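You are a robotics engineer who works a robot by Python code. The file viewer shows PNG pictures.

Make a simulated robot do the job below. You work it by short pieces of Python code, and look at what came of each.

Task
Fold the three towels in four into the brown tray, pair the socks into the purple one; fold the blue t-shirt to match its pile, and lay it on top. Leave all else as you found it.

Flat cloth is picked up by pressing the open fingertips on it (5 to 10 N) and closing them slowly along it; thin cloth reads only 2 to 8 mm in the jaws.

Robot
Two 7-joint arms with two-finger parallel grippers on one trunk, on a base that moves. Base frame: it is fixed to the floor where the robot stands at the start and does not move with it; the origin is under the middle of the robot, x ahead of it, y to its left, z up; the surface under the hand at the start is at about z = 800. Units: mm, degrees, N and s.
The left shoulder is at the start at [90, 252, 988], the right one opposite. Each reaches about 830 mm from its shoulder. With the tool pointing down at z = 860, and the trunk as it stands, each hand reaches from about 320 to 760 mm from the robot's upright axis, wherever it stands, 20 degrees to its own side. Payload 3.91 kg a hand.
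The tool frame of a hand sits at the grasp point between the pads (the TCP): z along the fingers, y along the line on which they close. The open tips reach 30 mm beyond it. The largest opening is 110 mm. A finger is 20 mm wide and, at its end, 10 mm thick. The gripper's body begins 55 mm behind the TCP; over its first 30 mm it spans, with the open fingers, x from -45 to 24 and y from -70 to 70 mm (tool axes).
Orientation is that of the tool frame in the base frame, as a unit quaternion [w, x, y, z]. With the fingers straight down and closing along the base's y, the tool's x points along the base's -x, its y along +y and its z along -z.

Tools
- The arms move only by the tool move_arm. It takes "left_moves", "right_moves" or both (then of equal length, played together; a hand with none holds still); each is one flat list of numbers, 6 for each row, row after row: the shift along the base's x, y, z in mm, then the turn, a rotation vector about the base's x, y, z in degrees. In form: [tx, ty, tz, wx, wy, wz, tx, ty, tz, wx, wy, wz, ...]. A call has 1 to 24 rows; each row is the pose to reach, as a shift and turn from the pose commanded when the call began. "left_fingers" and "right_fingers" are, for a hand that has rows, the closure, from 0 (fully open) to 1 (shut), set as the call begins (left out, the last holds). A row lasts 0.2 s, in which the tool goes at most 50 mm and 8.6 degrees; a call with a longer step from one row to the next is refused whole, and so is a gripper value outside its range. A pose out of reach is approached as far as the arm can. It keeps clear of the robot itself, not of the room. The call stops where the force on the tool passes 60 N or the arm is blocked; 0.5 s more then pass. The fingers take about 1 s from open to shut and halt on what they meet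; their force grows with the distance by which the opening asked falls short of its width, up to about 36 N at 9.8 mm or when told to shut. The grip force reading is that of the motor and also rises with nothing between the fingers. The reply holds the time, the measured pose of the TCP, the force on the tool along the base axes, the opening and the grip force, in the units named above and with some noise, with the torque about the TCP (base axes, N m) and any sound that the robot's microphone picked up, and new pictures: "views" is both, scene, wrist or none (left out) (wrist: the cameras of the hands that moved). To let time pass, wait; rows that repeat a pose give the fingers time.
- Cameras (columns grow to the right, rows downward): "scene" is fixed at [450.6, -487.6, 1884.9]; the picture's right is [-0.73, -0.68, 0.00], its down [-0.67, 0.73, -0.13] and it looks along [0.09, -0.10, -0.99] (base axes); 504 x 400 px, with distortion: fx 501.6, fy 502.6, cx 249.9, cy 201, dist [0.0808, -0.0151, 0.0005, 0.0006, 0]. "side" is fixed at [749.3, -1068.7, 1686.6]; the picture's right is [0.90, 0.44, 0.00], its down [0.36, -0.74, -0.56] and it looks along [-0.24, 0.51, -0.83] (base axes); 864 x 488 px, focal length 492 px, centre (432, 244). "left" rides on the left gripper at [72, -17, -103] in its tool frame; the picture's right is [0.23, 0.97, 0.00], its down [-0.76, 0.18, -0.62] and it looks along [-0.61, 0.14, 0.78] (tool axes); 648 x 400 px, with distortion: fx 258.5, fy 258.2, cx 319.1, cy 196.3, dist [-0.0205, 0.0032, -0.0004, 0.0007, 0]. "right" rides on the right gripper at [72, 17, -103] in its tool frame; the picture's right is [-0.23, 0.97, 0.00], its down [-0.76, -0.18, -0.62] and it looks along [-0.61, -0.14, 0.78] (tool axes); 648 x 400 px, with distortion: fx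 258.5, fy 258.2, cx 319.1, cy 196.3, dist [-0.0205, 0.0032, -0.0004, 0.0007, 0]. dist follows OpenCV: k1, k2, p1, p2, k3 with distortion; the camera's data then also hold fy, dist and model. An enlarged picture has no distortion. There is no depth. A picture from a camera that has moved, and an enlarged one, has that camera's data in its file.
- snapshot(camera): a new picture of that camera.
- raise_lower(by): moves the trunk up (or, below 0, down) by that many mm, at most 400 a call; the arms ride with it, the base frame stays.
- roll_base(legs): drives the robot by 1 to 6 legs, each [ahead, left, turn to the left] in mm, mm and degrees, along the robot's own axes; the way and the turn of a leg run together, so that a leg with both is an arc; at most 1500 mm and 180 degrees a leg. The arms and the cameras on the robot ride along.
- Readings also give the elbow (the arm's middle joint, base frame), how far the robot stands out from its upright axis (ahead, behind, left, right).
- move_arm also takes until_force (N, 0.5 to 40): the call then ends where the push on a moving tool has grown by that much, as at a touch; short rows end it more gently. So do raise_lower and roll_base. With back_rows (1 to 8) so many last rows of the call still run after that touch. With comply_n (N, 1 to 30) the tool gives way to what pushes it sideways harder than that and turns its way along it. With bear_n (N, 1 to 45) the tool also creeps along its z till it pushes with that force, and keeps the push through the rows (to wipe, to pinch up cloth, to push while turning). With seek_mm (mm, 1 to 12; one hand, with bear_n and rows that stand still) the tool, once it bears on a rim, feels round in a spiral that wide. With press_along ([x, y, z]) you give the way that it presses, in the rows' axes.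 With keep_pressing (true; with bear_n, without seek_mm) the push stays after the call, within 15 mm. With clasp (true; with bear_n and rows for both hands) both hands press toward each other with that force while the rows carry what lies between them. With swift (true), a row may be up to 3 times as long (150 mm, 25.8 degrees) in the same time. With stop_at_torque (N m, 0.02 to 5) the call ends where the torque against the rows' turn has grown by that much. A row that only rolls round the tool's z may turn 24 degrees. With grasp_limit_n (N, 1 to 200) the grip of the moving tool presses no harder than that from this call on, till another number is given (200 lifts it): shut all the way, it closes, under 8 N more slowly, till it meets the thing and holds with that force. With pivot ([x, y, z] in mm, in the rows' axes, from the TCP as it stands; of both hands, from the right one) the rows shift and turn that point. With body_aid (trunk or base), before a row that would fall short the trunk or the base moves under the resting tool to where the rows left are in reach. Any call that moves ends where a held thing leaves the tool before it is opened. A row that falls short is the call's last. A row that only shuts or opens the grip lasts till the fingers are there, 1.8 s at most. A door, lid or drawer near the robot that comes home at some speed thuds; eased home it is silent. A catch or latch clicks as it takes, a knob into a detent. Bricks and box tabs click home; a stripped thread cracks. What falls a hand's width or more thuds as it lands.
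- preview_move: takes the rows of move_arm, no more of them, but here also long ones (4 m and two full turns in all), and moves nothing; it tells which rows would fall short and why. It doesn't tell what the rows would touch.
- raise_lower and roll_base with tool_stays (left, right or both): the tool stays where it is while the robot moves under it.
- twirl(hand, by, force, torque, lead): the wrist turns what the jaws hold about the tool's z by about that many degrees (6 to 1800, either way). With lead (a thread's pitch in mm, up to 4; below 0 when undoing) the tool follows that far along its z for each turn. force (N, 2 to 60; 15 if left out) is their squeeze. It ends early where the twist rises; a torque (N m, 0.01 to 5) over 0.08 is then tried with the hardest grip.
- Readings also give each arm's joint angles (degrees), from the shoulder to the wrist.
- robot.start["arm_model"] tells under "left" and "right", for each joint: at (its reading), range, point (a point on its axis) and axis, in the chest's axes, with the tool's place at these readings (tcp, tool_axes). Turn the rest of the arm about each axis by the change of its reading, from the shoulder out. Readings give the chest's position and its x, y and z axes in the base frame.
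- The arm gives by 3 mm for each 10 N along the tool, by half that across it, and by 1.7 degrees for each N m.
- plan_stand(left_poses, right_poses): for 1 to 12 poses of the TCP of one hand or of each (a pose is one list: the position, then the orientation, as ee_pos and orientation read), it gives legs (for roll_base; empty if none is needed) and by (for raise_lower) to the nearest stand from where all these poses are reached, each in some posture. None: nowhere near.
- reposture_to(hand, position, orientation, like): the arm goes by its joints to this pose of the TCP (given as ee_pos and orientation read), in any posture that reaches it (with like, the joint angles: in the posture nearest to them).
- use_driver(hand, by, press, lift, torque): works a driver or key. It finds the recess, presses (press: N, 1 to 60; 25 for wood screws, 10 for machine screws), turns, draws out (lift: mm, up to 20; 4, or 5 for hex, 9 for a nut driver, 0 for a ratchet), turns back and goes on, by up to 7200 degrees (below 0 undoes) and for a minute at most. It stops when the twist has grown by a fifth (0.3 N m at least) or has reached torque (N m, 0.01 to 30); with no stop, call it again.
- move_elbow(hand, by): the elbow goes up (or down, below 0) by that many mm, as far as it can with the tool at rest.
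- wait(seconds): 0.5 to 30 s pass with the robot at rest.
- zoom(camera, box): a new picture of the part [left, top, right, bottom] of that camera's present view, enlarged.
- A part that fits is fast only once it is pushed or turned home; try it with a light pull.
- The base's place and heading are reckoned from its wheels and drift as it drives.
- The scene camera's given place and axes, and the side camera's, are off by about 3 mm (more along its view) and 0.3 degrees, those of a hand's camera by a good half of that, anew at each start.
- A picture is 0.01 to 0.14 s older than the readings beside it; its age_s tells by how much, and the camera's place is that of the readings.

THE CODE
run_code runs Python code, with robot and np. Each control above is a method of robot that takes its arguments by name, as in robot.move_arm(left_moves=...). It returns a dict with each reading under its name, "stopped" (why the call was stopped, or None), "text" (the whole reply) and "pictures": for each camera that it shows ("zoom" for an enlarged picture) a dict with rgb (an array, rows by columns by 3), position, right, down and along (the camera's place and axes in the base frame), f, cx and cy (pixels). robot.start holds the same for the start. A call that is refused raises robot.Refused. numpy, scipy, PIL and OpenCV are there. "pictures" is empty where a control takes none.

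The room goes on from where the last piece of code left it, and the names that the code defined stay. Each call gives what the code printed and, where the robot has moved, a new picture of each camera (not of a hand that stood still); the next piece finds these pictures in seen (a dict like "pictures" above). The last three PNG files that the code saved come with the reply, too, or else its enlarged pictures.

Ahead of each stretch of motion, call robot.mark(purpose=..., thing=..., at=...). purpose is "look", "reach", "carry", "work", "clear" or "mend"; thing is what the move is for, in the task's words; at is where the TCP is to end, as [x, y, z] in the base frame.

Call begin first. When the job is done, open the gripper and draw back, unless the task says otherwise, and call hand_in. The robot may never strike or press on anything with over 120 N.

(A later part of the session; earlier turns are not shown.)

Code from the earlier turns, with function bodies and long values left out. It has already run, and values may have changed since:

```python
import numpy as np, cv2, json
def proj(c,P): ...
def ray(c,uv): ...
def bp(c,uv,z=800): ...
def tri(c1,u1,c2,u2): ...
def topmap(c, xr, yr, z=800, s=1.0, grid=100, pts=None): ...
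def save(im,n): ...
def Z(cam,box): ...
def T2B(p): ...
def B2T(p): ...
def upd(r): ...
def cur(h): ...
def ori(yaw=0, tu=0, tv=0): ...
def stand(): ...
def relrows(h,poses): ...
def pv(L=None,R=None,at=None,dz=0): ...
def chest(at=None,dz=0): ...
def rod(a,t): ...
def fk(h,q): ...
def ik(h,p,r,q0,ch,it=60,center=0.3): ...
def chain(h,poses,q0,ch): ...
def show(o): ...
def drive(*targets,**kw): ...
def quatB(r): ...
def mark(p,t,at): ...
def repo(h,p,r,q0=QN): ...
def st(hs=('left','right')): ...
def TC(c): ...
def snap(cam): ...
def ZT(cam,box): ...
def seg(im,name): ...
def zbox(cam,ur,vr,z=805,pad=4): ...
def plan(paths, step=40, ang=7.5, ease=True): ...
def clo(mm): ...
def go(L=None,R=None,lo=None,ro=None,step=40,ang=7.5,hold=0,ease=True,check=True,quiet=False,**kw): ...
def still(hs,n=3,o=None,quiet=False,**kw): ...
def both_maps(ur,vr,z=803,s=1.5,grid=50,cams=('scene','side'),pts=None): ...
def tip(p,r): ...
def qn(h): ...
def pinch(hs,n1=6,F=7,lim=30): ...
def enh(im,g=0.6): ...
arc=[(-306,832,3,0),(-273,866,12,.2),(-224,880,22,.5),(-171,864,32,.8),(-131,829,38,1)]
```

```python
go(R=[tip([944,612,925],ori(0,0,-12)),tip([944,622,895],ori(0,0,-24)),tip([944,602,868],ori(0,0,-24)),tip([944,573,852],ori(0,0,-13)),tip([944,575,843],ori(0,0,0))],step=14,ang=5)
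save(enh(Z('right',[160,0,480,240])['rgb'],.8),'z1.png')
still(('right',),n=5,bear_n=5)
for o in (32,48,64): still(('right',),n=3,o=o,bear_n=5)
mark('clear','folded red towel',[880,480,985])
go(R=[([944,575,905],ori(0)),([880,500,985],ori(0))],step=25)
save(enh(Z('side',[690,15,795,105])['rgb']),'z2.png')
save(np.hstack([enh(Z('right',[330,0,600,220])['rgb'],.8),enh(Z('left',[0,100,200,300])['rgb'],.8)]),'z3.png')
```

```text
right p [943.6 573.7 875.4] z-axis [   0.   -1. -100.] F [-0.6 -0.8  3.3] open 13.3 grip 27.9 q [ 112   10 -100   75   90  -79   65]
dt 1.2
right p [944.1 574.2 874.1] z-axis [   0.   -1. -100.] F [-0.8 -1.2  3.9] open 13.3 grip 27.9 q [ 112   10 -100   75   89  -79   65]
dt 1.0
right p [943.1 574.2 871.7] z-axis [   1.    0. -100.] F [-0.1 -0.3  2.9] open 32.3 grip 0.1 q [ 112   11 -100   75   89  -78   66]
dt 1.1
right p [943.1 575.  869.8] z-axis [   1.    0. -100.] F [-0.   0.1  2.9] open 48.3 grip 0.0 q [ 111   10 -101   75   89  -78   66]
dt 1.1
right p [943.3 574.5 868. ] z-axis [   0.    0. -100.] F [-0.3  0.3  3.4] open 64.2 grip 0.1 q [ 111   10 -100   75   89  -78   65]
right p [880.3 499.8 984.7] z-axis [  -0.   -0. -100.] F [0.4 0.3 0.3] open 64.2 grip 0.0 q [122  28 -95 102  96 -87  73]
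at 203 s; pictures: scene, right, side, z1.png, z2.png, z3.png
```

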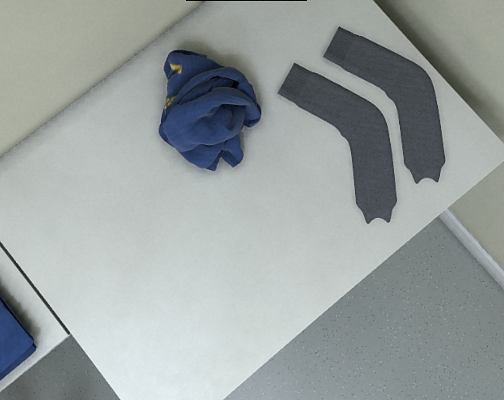

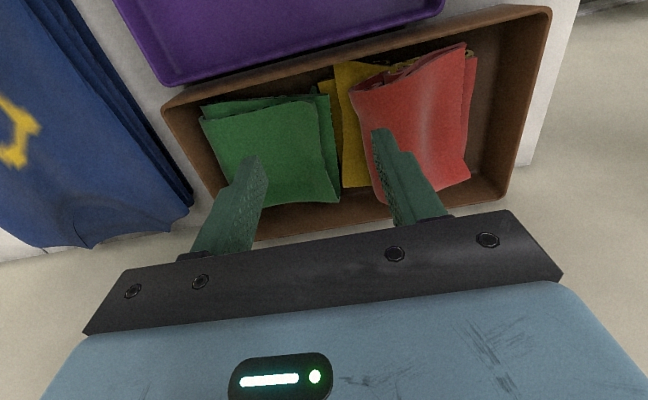

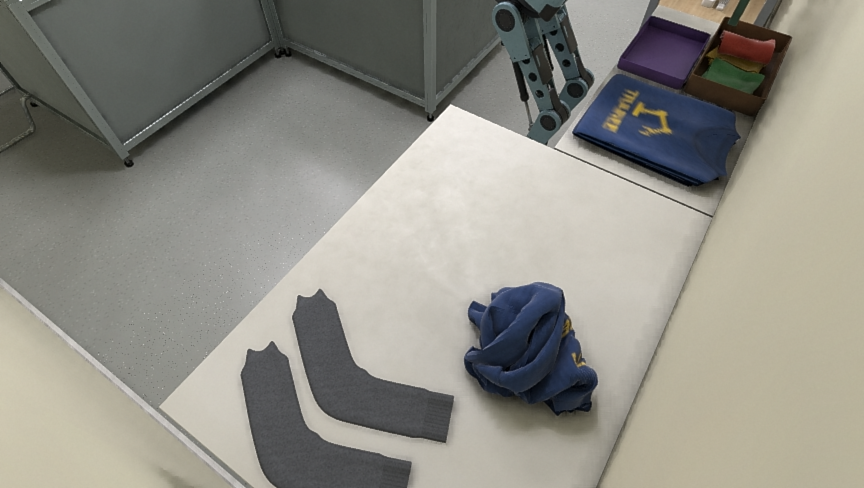

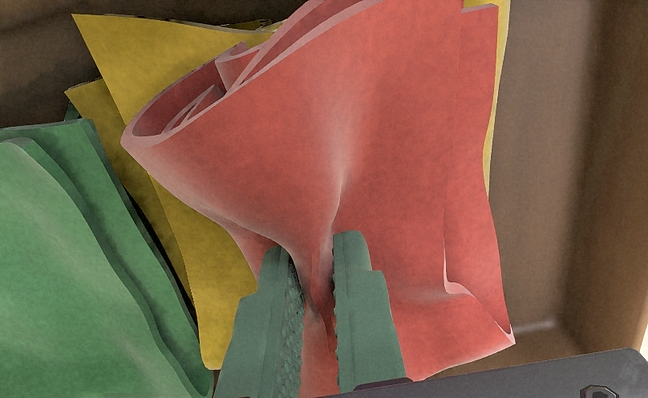

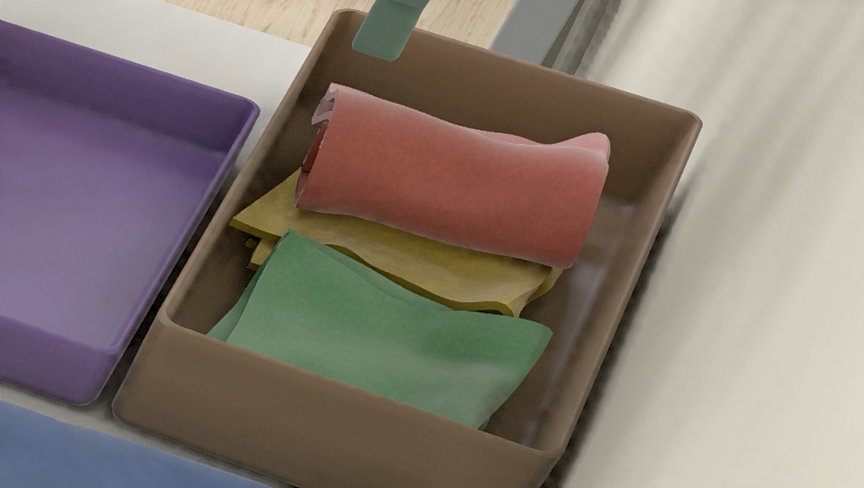

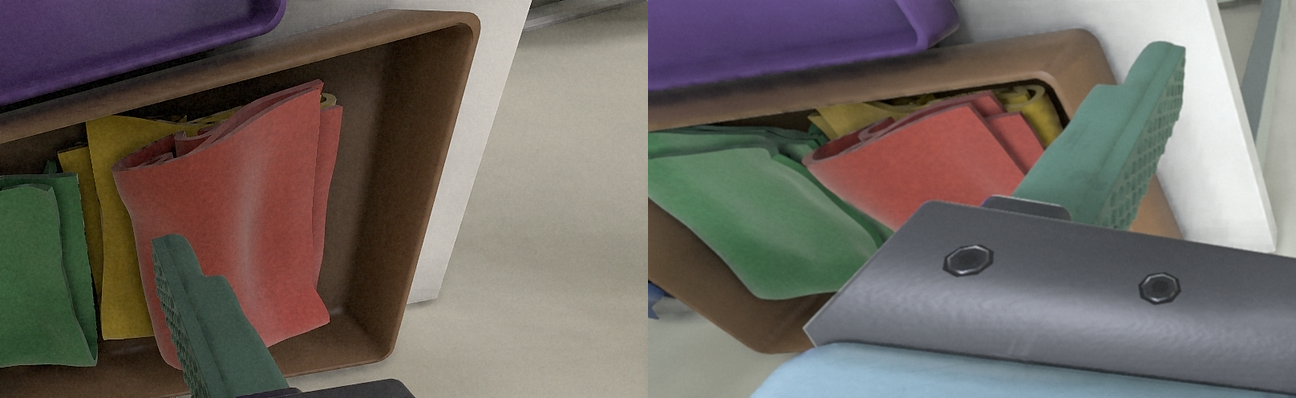

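```python
a=ZT('right',[330,30,500,220]); b=ZT('side',[710,20,790,80])
save(np.hstack([enh(Z('right',[340,30,490,130])['rgb'],.7),enh(Z('left',[20,140,170,230])['rgb'],.7)]),'z1.png')
save(enh(b['rgb'],.7),'z2.png')
save(np.hstack([topmap(c,(820,1060),(460,720),z=845,s=2.2,grid=50) for c in(a,b)]),'m1.png')
```

```text
at 203 s; pictures: z1.png, z2.png, m1.png
```

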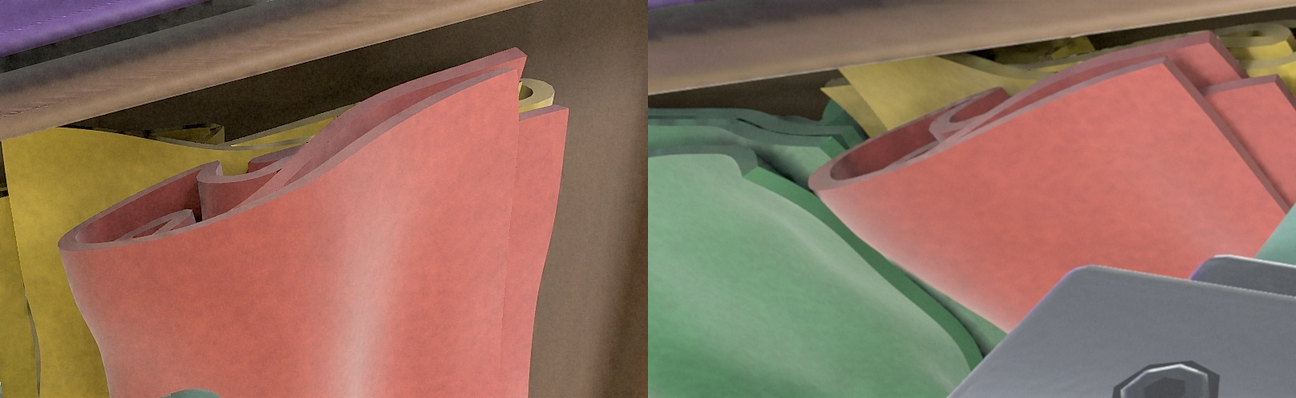

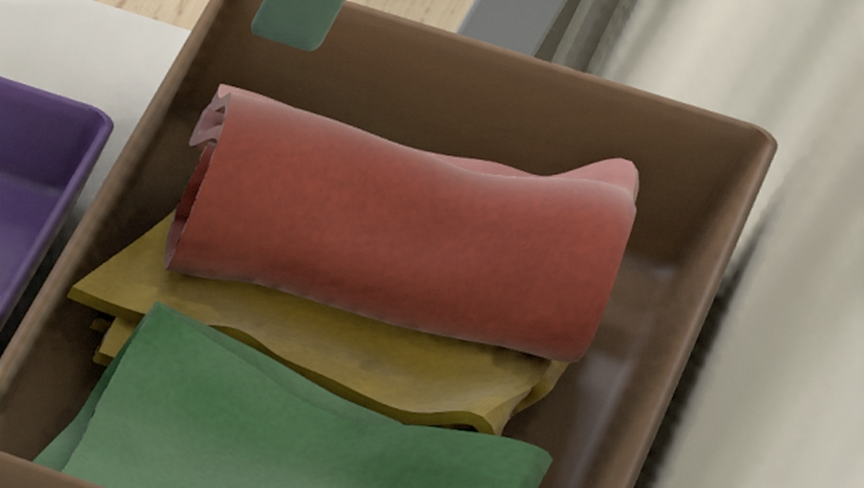

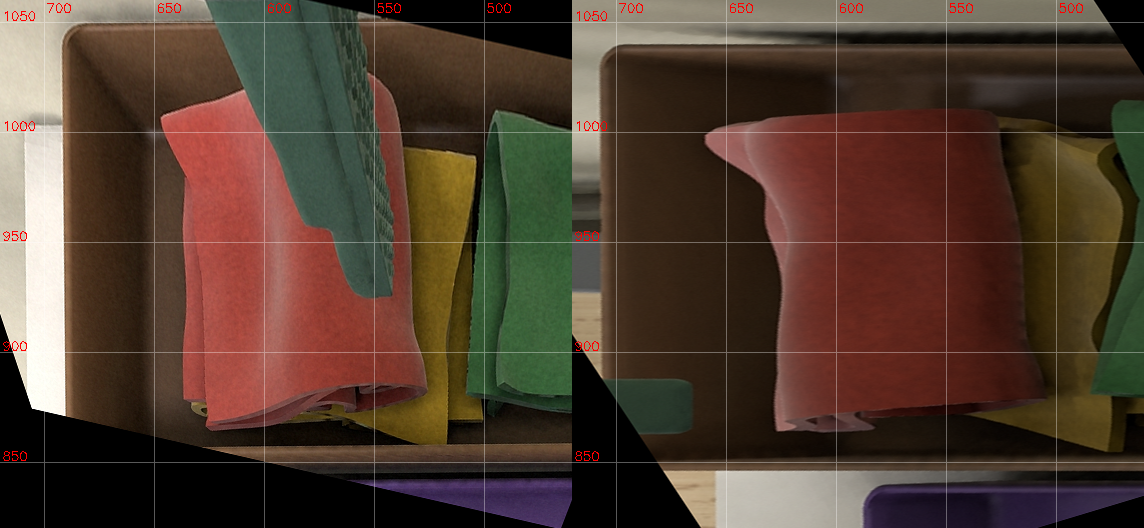

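```python
mark('mend','folded red towel',[945,543,860])
go(R=[([935,538,925],ori(0)),([946,543,895],ori(0)),([946,543,870],ori(0))],ro=37,step=22)
save(enh(Z('right',[160,0,520,240])['rgb'],.7),'z1.png')
still(('right',),n=6,bear_n=3)
save(enh(Z('right',[160,0,520,240])['rgb'],.7),'z3.png')
save(enh(Z('side',[710,20,790,80])['rgb'],.7),'z2.png')
```

```text
right p [946.1 543.5 871.1] z-axis [  -0.    0. -100.] F [-0.9  0.1  3.7] open 37.2 grip 0.2 q [ 112   15 -100   78   89  -78   64]
dt 1.4
right p [945.6 543.6 871.7] z-axis [  -0.    0. -100.] F [-0.2  0.2  3.4] open 37.6 grip 0.4 q [ 112   16 -100   78   89  -78   64]
at 207 s; pictures: scene, right, side, z1.png, z3.png, z2.png
```

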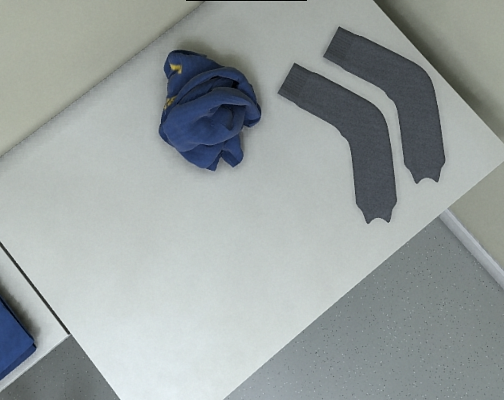

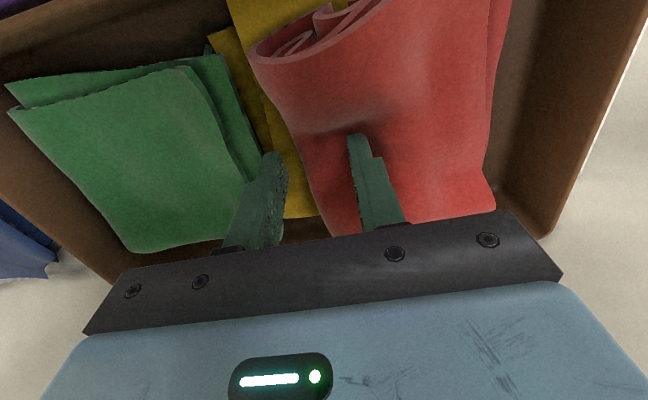

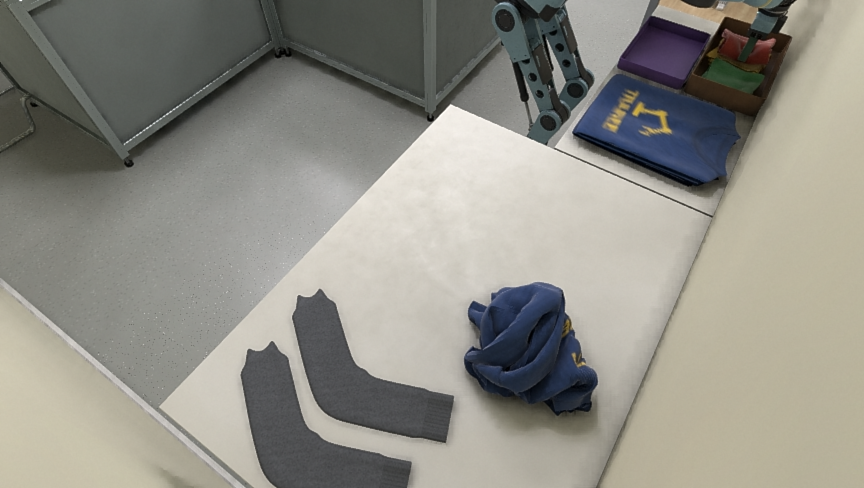

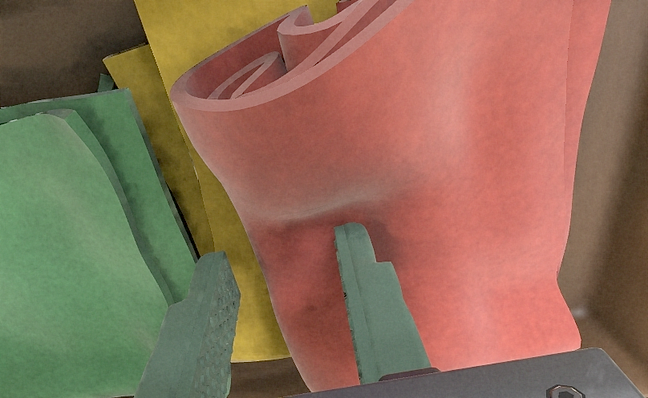

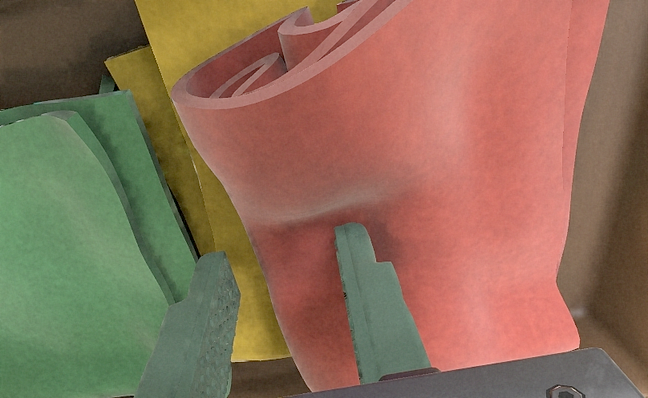

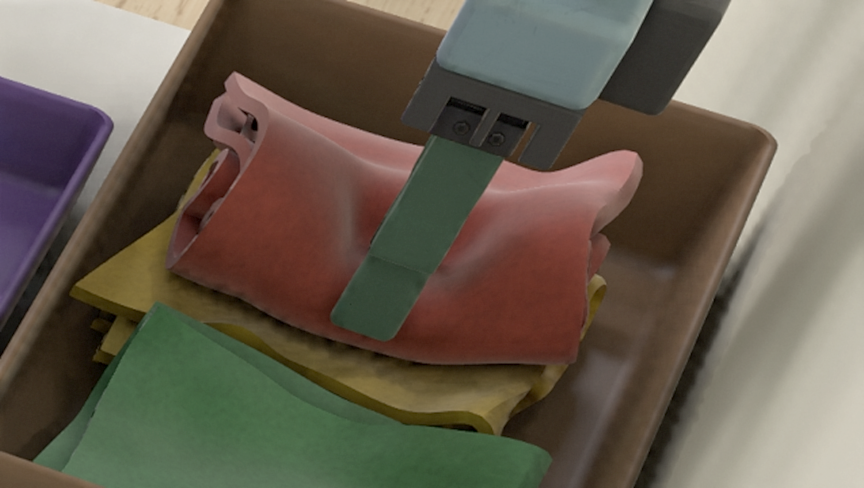

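```python
t=26; r_=ori(0,0,t); yax=np.array([0,np.cos(np.radians(t)),np.sin(np.radians(t))])
piv=np.array([945.6,562,841.0])
go(R=[tip(piv-18.6*yax,r_)],step=12,ang=5)
save(enh(Z('right',[160,0,520,240])['rgb'],.7),'z3.png')
save(enh(Z('left',[0,120,200,280])['rgb'],.7),'z1.png')
save(enh(Z('side',[710,20,790,80])['rgb'],.7),'z2.png')
```

```text
right p [945.3 532.  859.7] z-axis [  0.  44. -90.] F [-0.  -0.4  2.7] open 37.6 grip 0.5 q [102  29 -91  85  95 -60  52]
at 209 s; pictures: scene, right, side, z3.png, z1.png, z2.png
```

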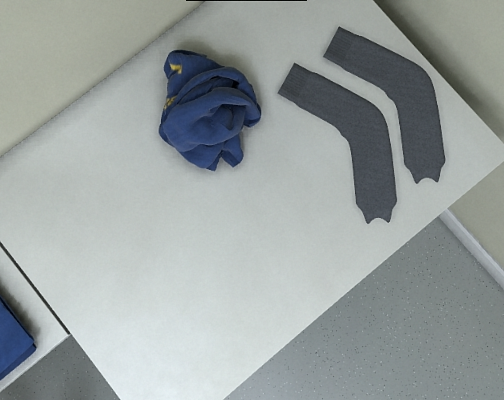

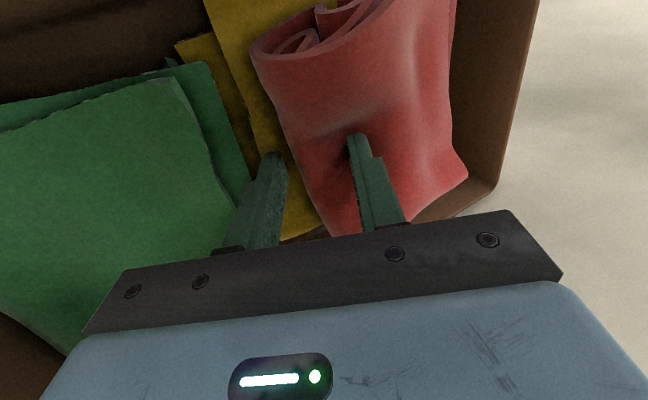

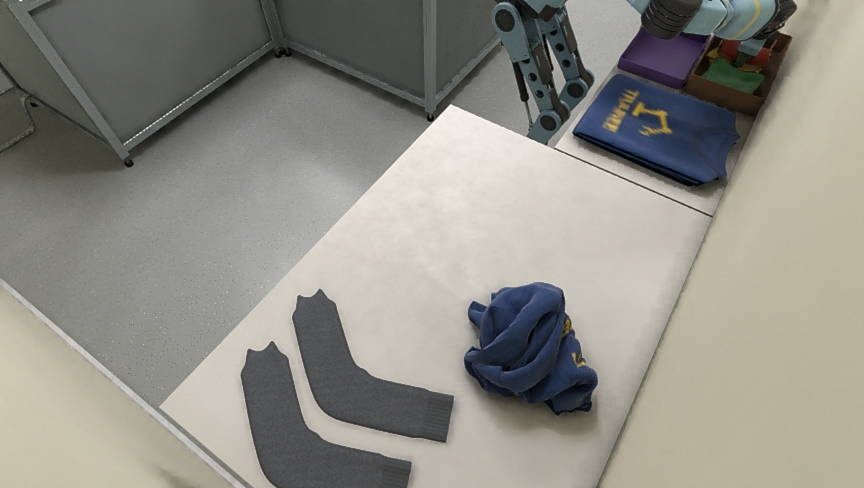

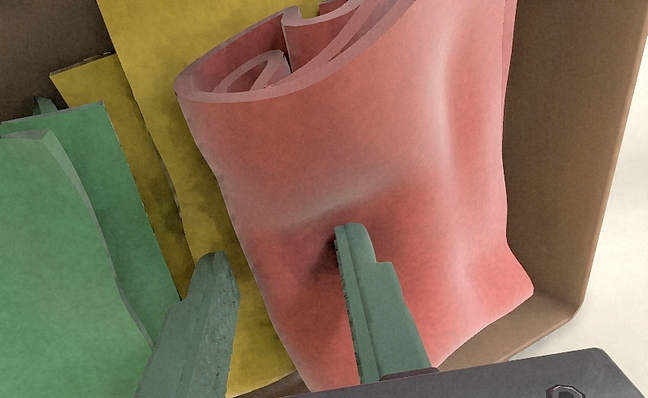

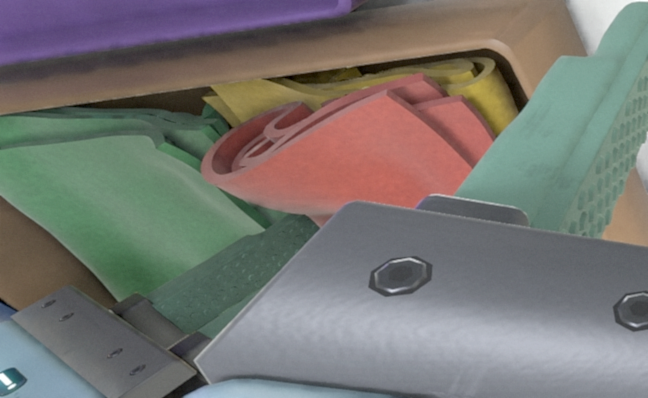

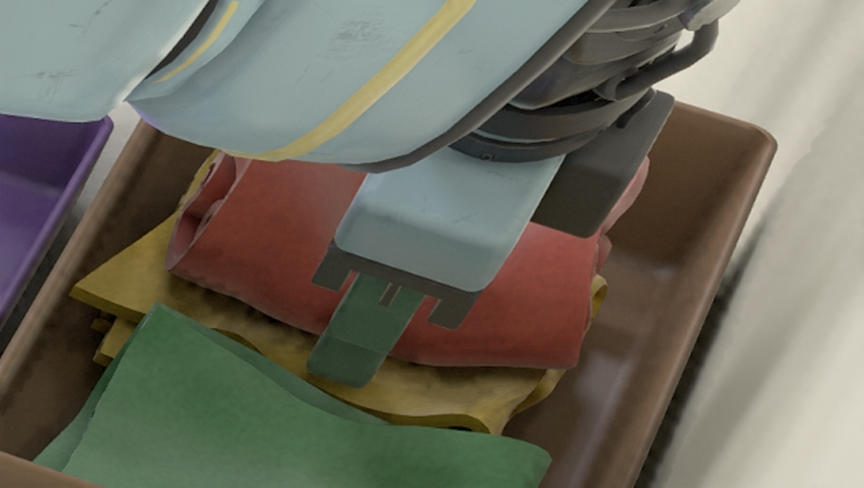

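```python
p,r_=cur('right')
rows=[]
for k in (0.3,0.6,0.9,1,1): rows+=list(T2B([0,5*k,-3*k]))+[0,0,0]
r=upd(robot.move_arm(right_moves=[float(x) for x in rows],right_fingers=1.0,grasp_limit_n=30)); st(('right',))
save(enh(Z('right',[160,0,520,240])['rgb'],.7),'z3.png')
save(enh(Z('side',[710,20,790,80])['rgb'],.7),'z2.png')
```

```text
right p [946.1 536.9 858.1] z-axis [  1.  44. -90.] F [ 0.2 -0.6  5.6] open 12.2 grip 26.1 q [102  28 -91  85  94 -60  52]
at 210 s; pictures: scene, right, side, z3.png, z2.png
```

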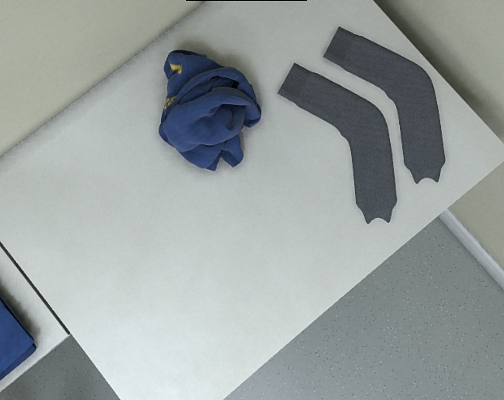

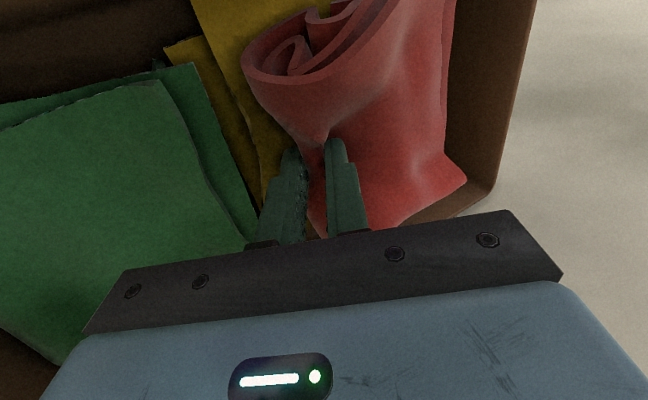

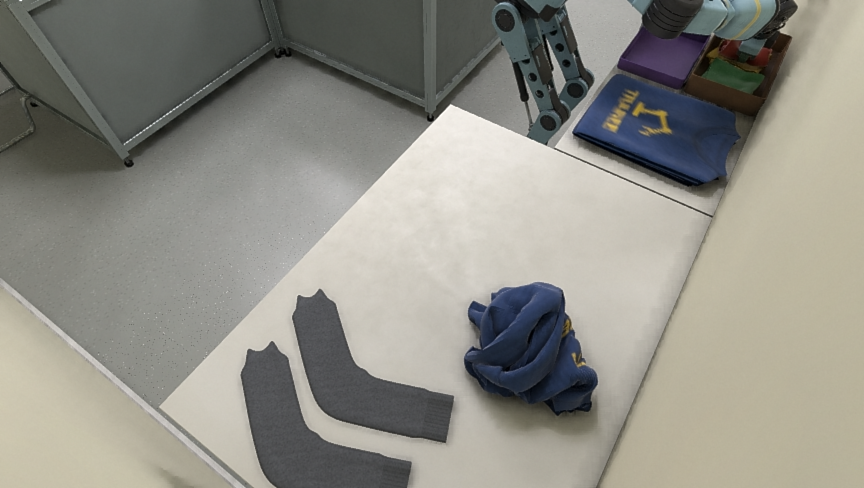

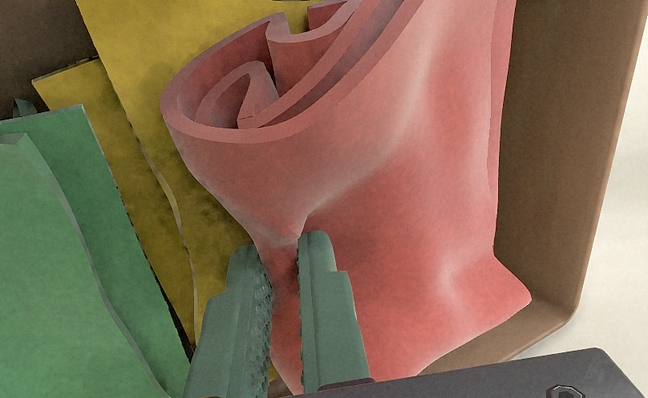

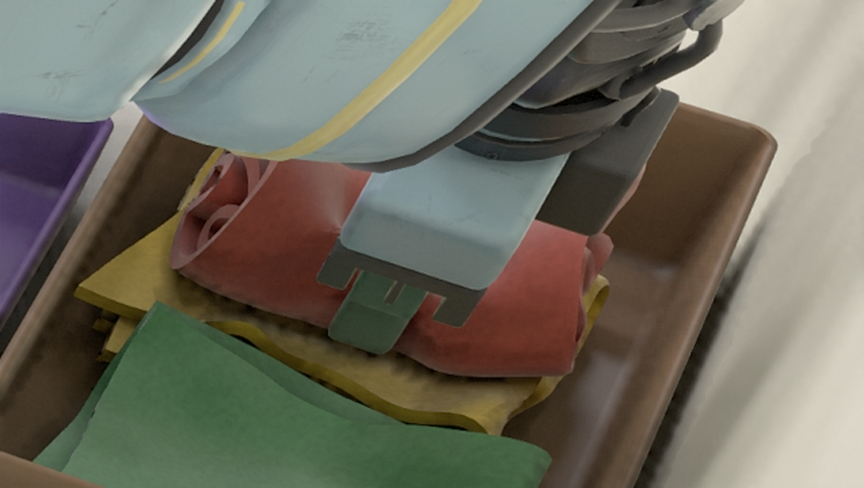

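```python
go(R=[tip([946,548,865],ori(0,0,26)),tip([946,570,915],ori(0,0,26))],step=14,hold=1)
save(enh(Z('right',[160,0,520,240])['rgb'],.7),'z3.png')
save(enh(Z('left',[0,100,220,280])['rgb'],.7),'z1.png')
save(enh(Z('side',[700,5,795,80])['rgb'],.7),'z2.png')
```

```text
right p [946.  556.9 939.9] z-axis [ -1.  43. -90.] F [0.4 0.3 0.3] open 11.8 grip 23.2 q [109  27 -88  86  98 -67  57]
at 212 s; pictures: scene, right, side, z3.png, z1.png, z2.png
```

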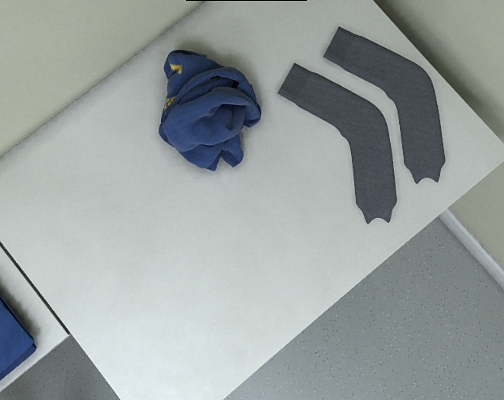

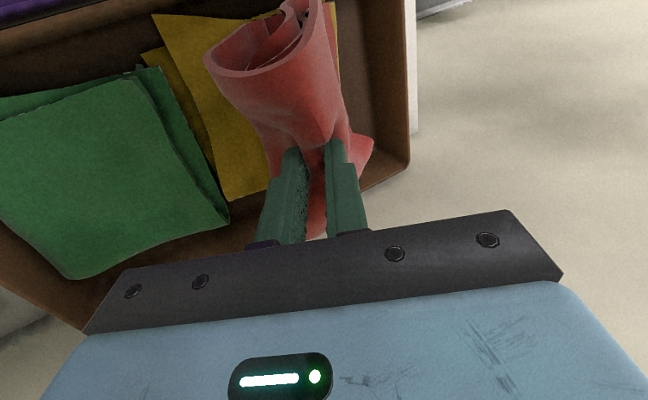

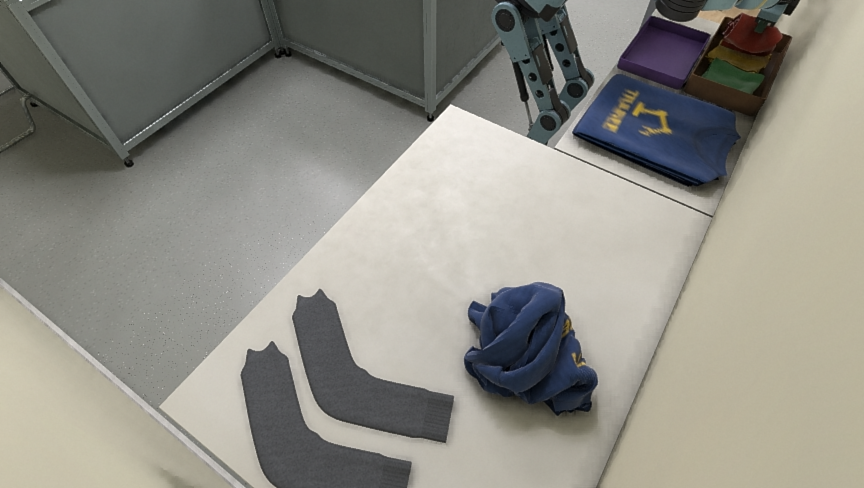

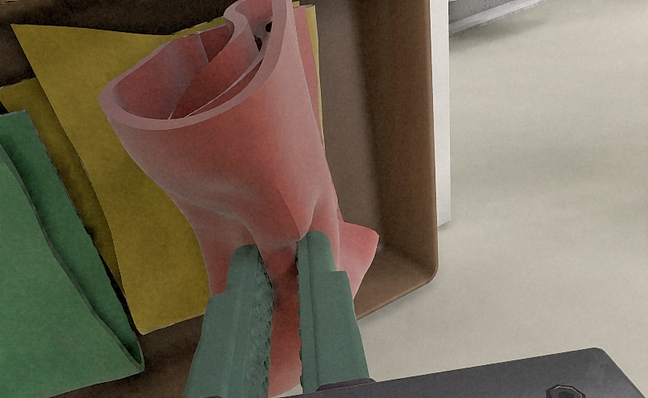

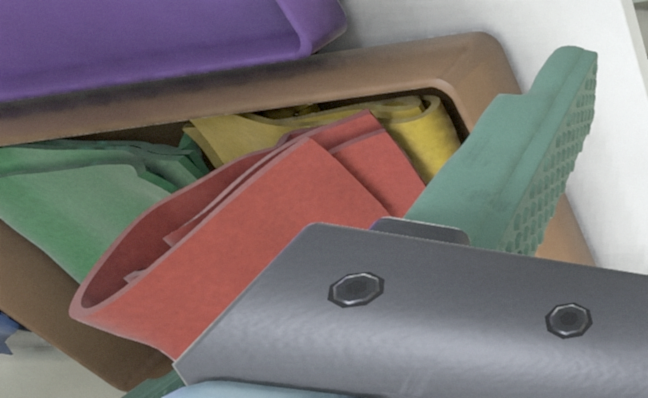

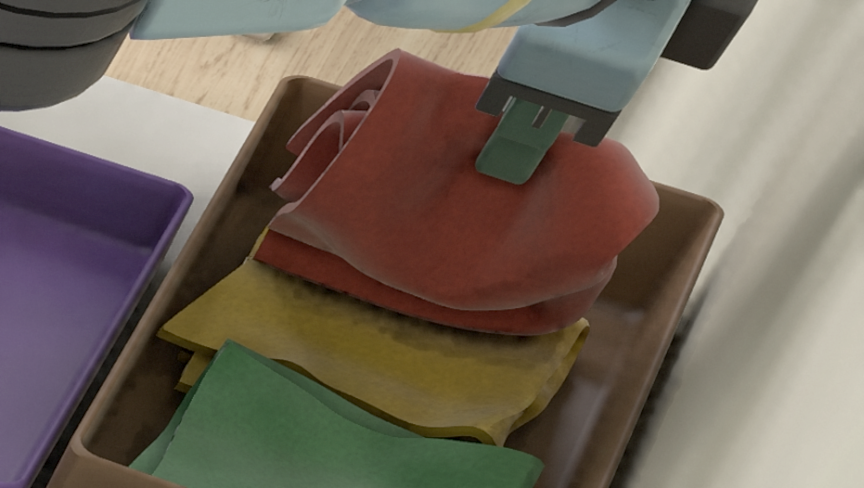

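```python
go(R=[tip([946,595,950],ori(0,0,20)),tip([946,628,968],ori(0,0,14))],step=16,hold=1)
save(enh(Z('right',[160,0,520,240])['rgb'],.7),'z3.png')
save(enh(Z('left',[0,100,220,330])['rgb'],.7),'z1.png')
save(enh(Z('side',[700,0,805,80])['rgb'],.7),'z2.png')
```

```text
right p [945.5 621.3 996.9] z-axis [  0.  24. -97.] F [ 0.4 -0.1  0.3] open 11.8 grip 23.5 q [119  12 -90  77  99 -79  65]
at 214 s; pictures: scene, right, side, z3.png, z1.png, z2.png
```

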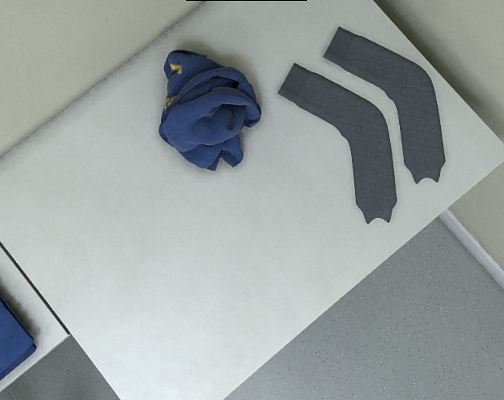

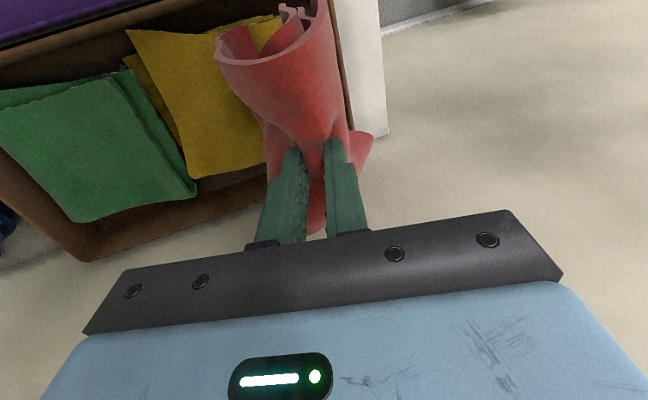

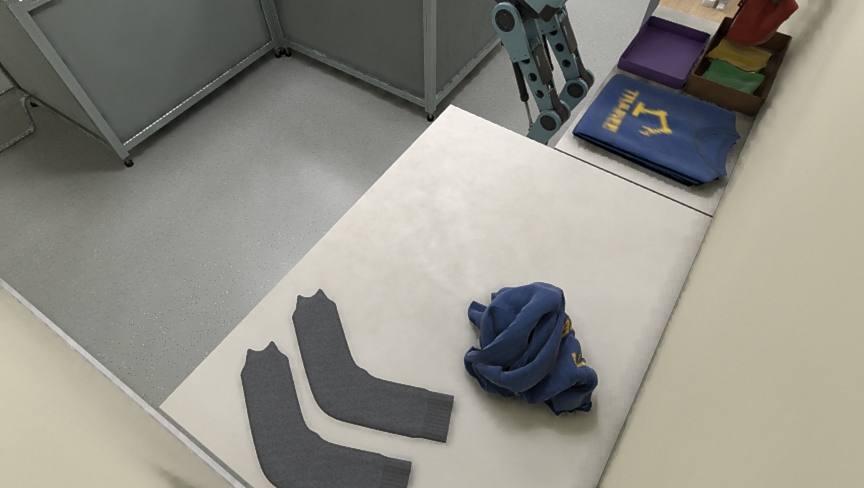

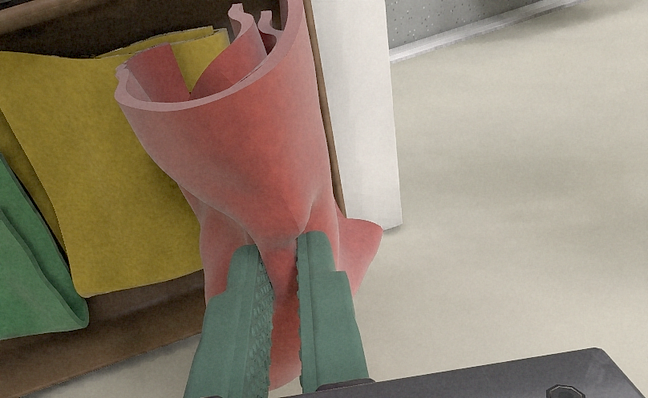

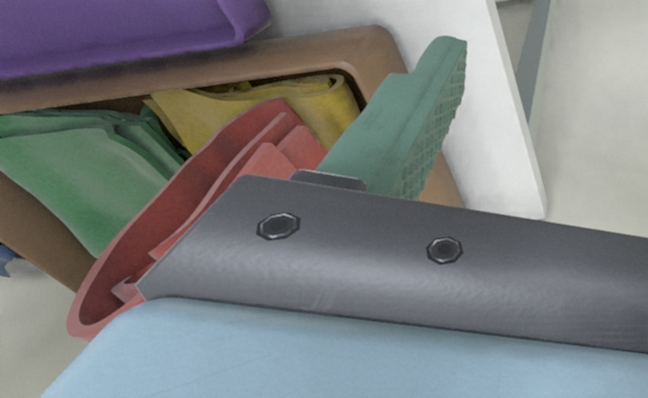

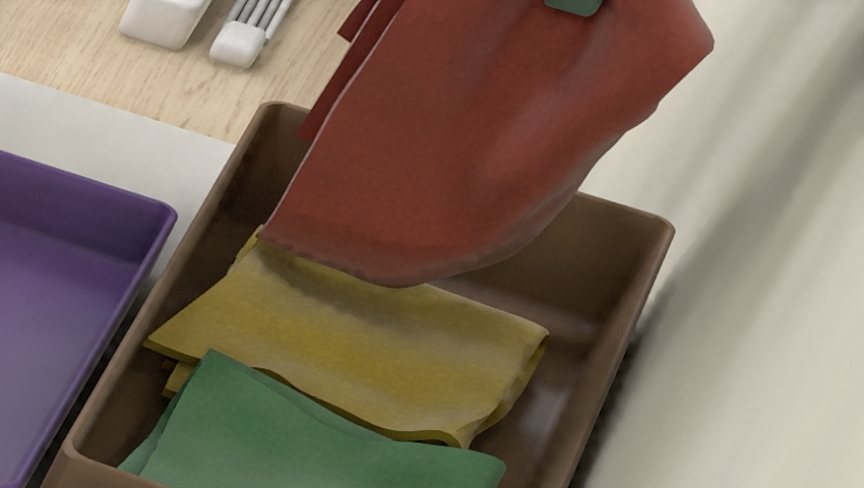

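```python
cl=ZT('left',[0,100,220,330]); cs=ZT('side',[700,0,805,80]); cr=ZT('right',[160,0,520,240])
for n,a,b in [('L1',(282,99),(258,232)),('L2',(290,114),(299,137)),('L3',(302,127),(299,137)),('L3b',(302,127),(340,37)),('L4',(263,143),(340,37))]:
    print(n,*tri(cl,a,cs,b))
save(enh(Z('left',[20,130,130,260])['rgb'],.7),'z1.png')
save(enh(Z('right',[210,0,340,80])['rgb'],.7),'z3.png')
```

```text
L1 [876.4 615.4 830.6] 1.822202336385275
L2 [871.4 643.1 863.8] 1.1661788117395313
L3 [875.5 646.2 864.3] 5.643875189983814
L3b [864.4 673.1 896.7] 0.5925487958359926
L4 [865.3 656.4 905.1] 0.16827884587651248
at 215 s; pictures: z1.png, z3.png
```

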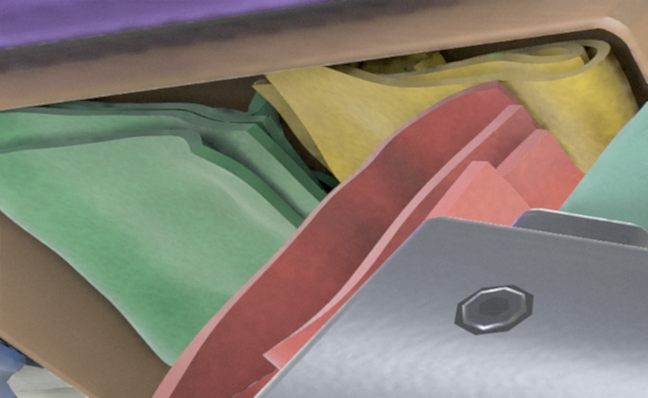

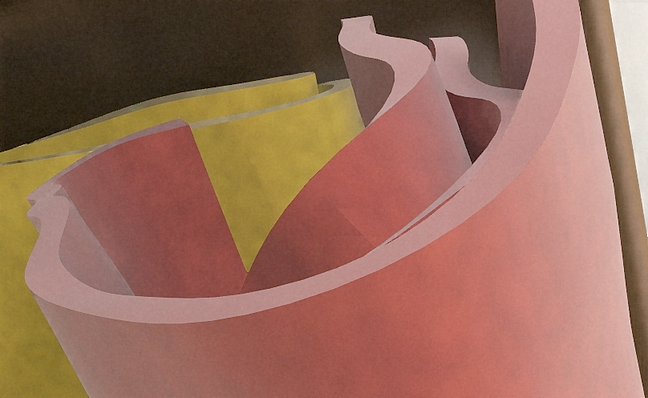

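```python
r14=ori(0,0,14)
go(R=[tip([946,v,z],r14) for v,z in [(644,976),(642,958),(612,938),(598,908)]],step=12)
save(enh(Z('left',[0,110,220,290])['rgb'],.7),'z1.png')
save(enh(Z('right',[160,0,520,240])['rgb'],.7),'z3.png')
save(enh(Z('side',[700,0,805,80])['rgb'],.7),'z2.png')
```

```text
right p [945.6 590.3 937.2] z-axis [  0.  24. -97.] F [0.4 0.1 0.4] open 11.8 grip 23.3 q [113  16 -93  80  95 -74  63]
at 218 s; pictures: scene, right, side, z1.png, z3.png, z2.png
```

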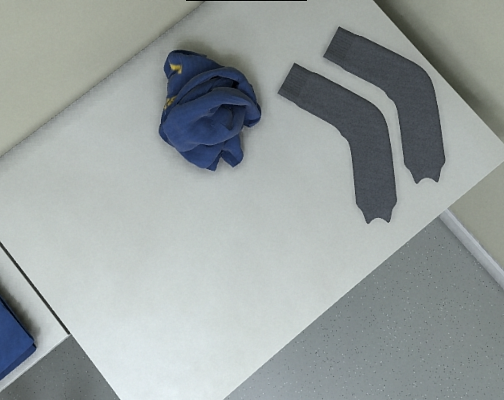

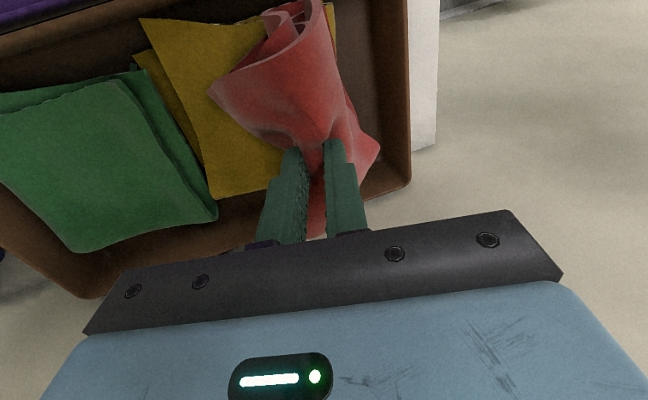

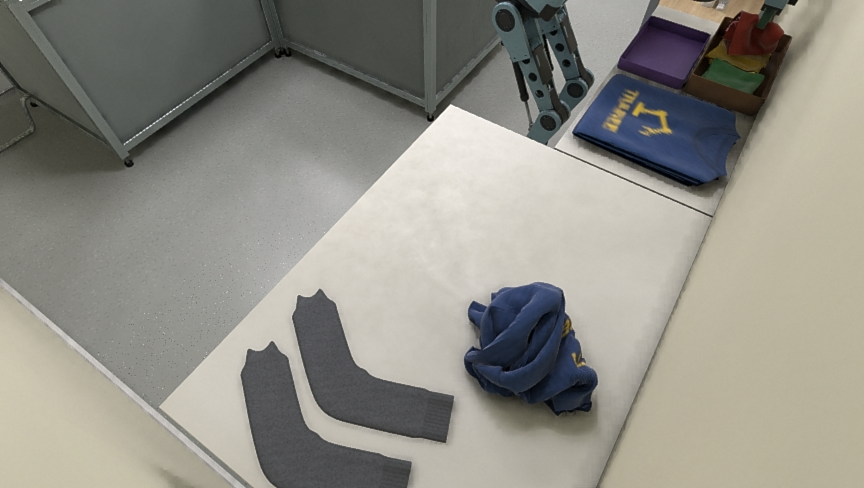

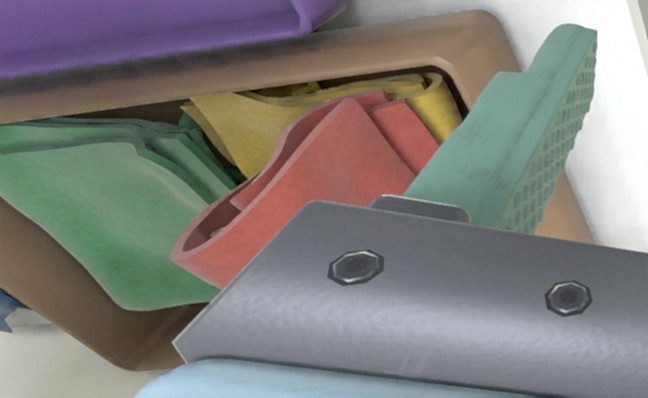

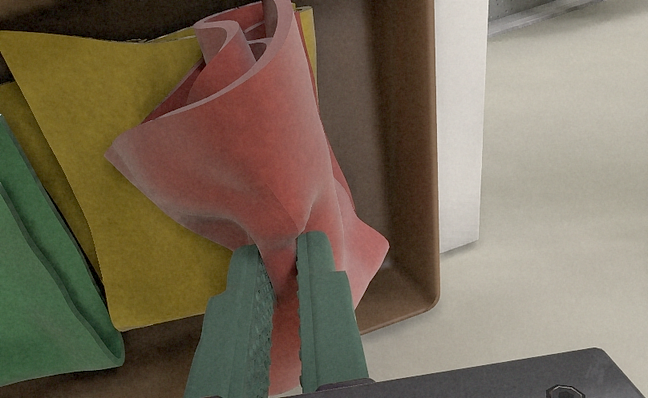

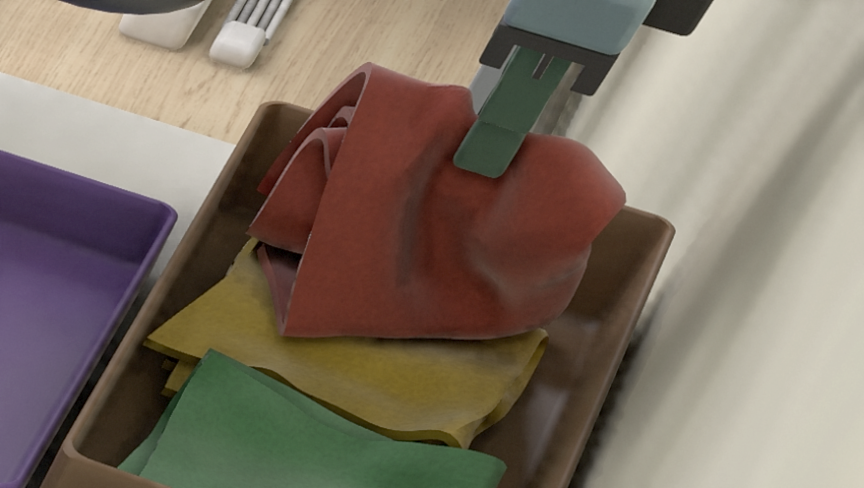

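```python
go(R=[tip([945,v,z],r14) for v,z in [(585,890),(562,866),(542,848)]],step=12)
save(enh(Z('left',[0,110,220,290])['rgb'],.7),'z1.png')
save(enh(Z('right',[160,0,520,240])['rgb'],.7),'z3.png')
save(enh(Z('side',[700,10,795,90])['rgb'],.7),'z2.png')
```

```text
right p [945.7 535.  877.3] z-axis [ -0.  24. -97.] F [0.2 0.4 1.3] open 11.8 grip 23.3 q [108  24 -96  84  92 -69  59]
at 220 s; pictures: scene, right, side, z1.png, z3.png, z2.png
```

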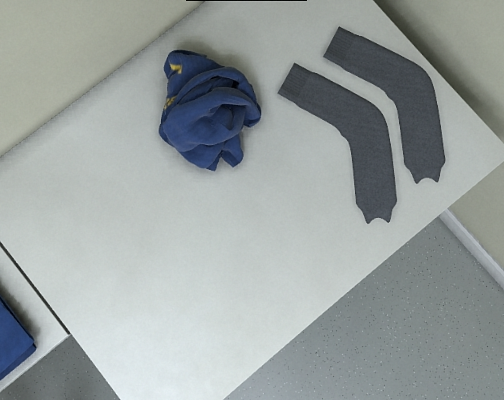

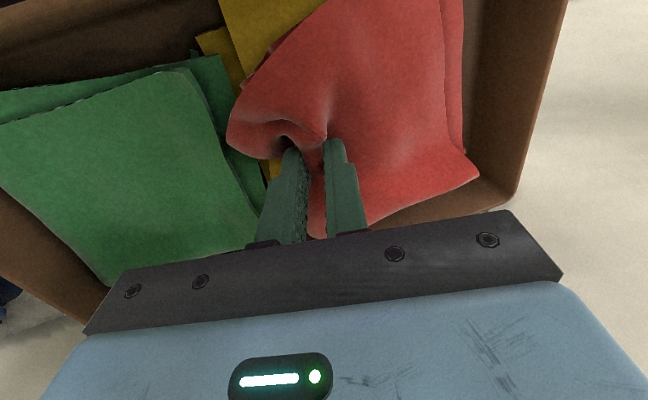

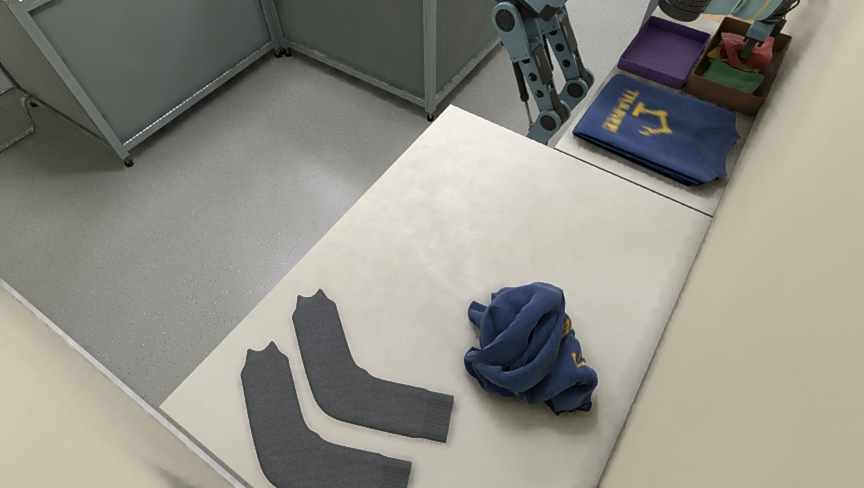

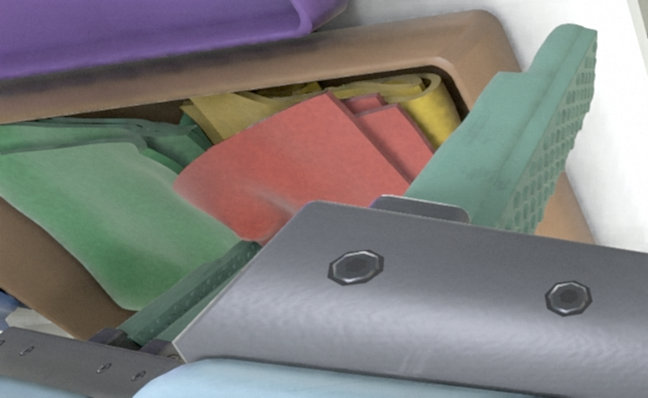

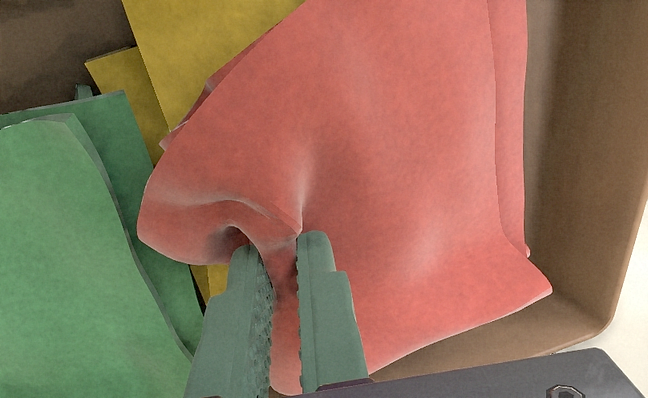

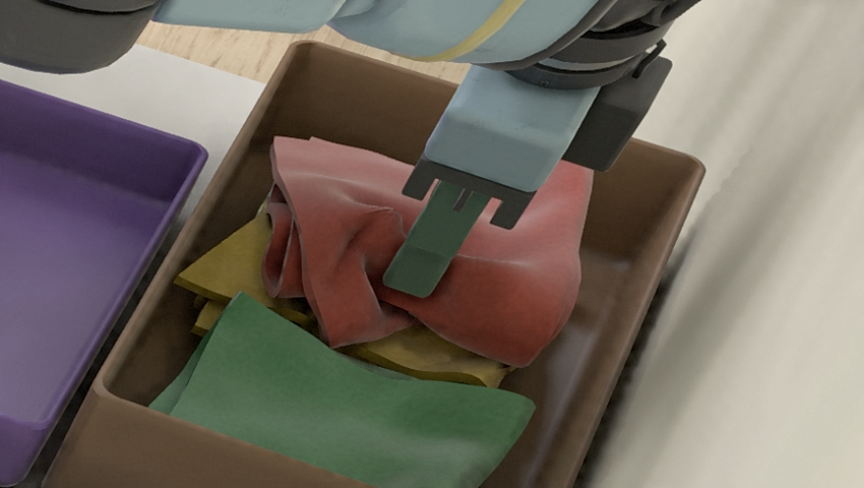

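```python
mark('clear','folded red towel',[890,500,985])
go(R=[tip([945,538,860],ori(0,0,10)),tip([945,535,885],ori(0,0,4))],ro=50,step=7,ang=4)
go(R=[([900,520,975],ori(0))],step=25,hold=2)
save(enh(Z('left',[0,110,220,290])['rgb'],.7),'z1.png')
save(enh(Z('right',[260,0,540,220])['rgb'],.7),'z3.png')
save(enh(Z('side',[700,10,795,90])['rgb'],.7),'z2.png')
```

```text
right p [945.1 532.1 914.9] z-axis [   0.    7. -100.] F [ 0.  -0.2  0.4] open 49.8 grip 0.0 q [114  20 -97  83  92 -79  63]
right p [899.1 519.8 975. ] z-axis [   0.    1. -100.] F [-0.2  0.2  0.1] open 49.8 grip 0.0 q [121  24 -96  96  95 -86  72]
at 223 s; pictures: scene, right, side, z1.png, z3.png, z2.png
```

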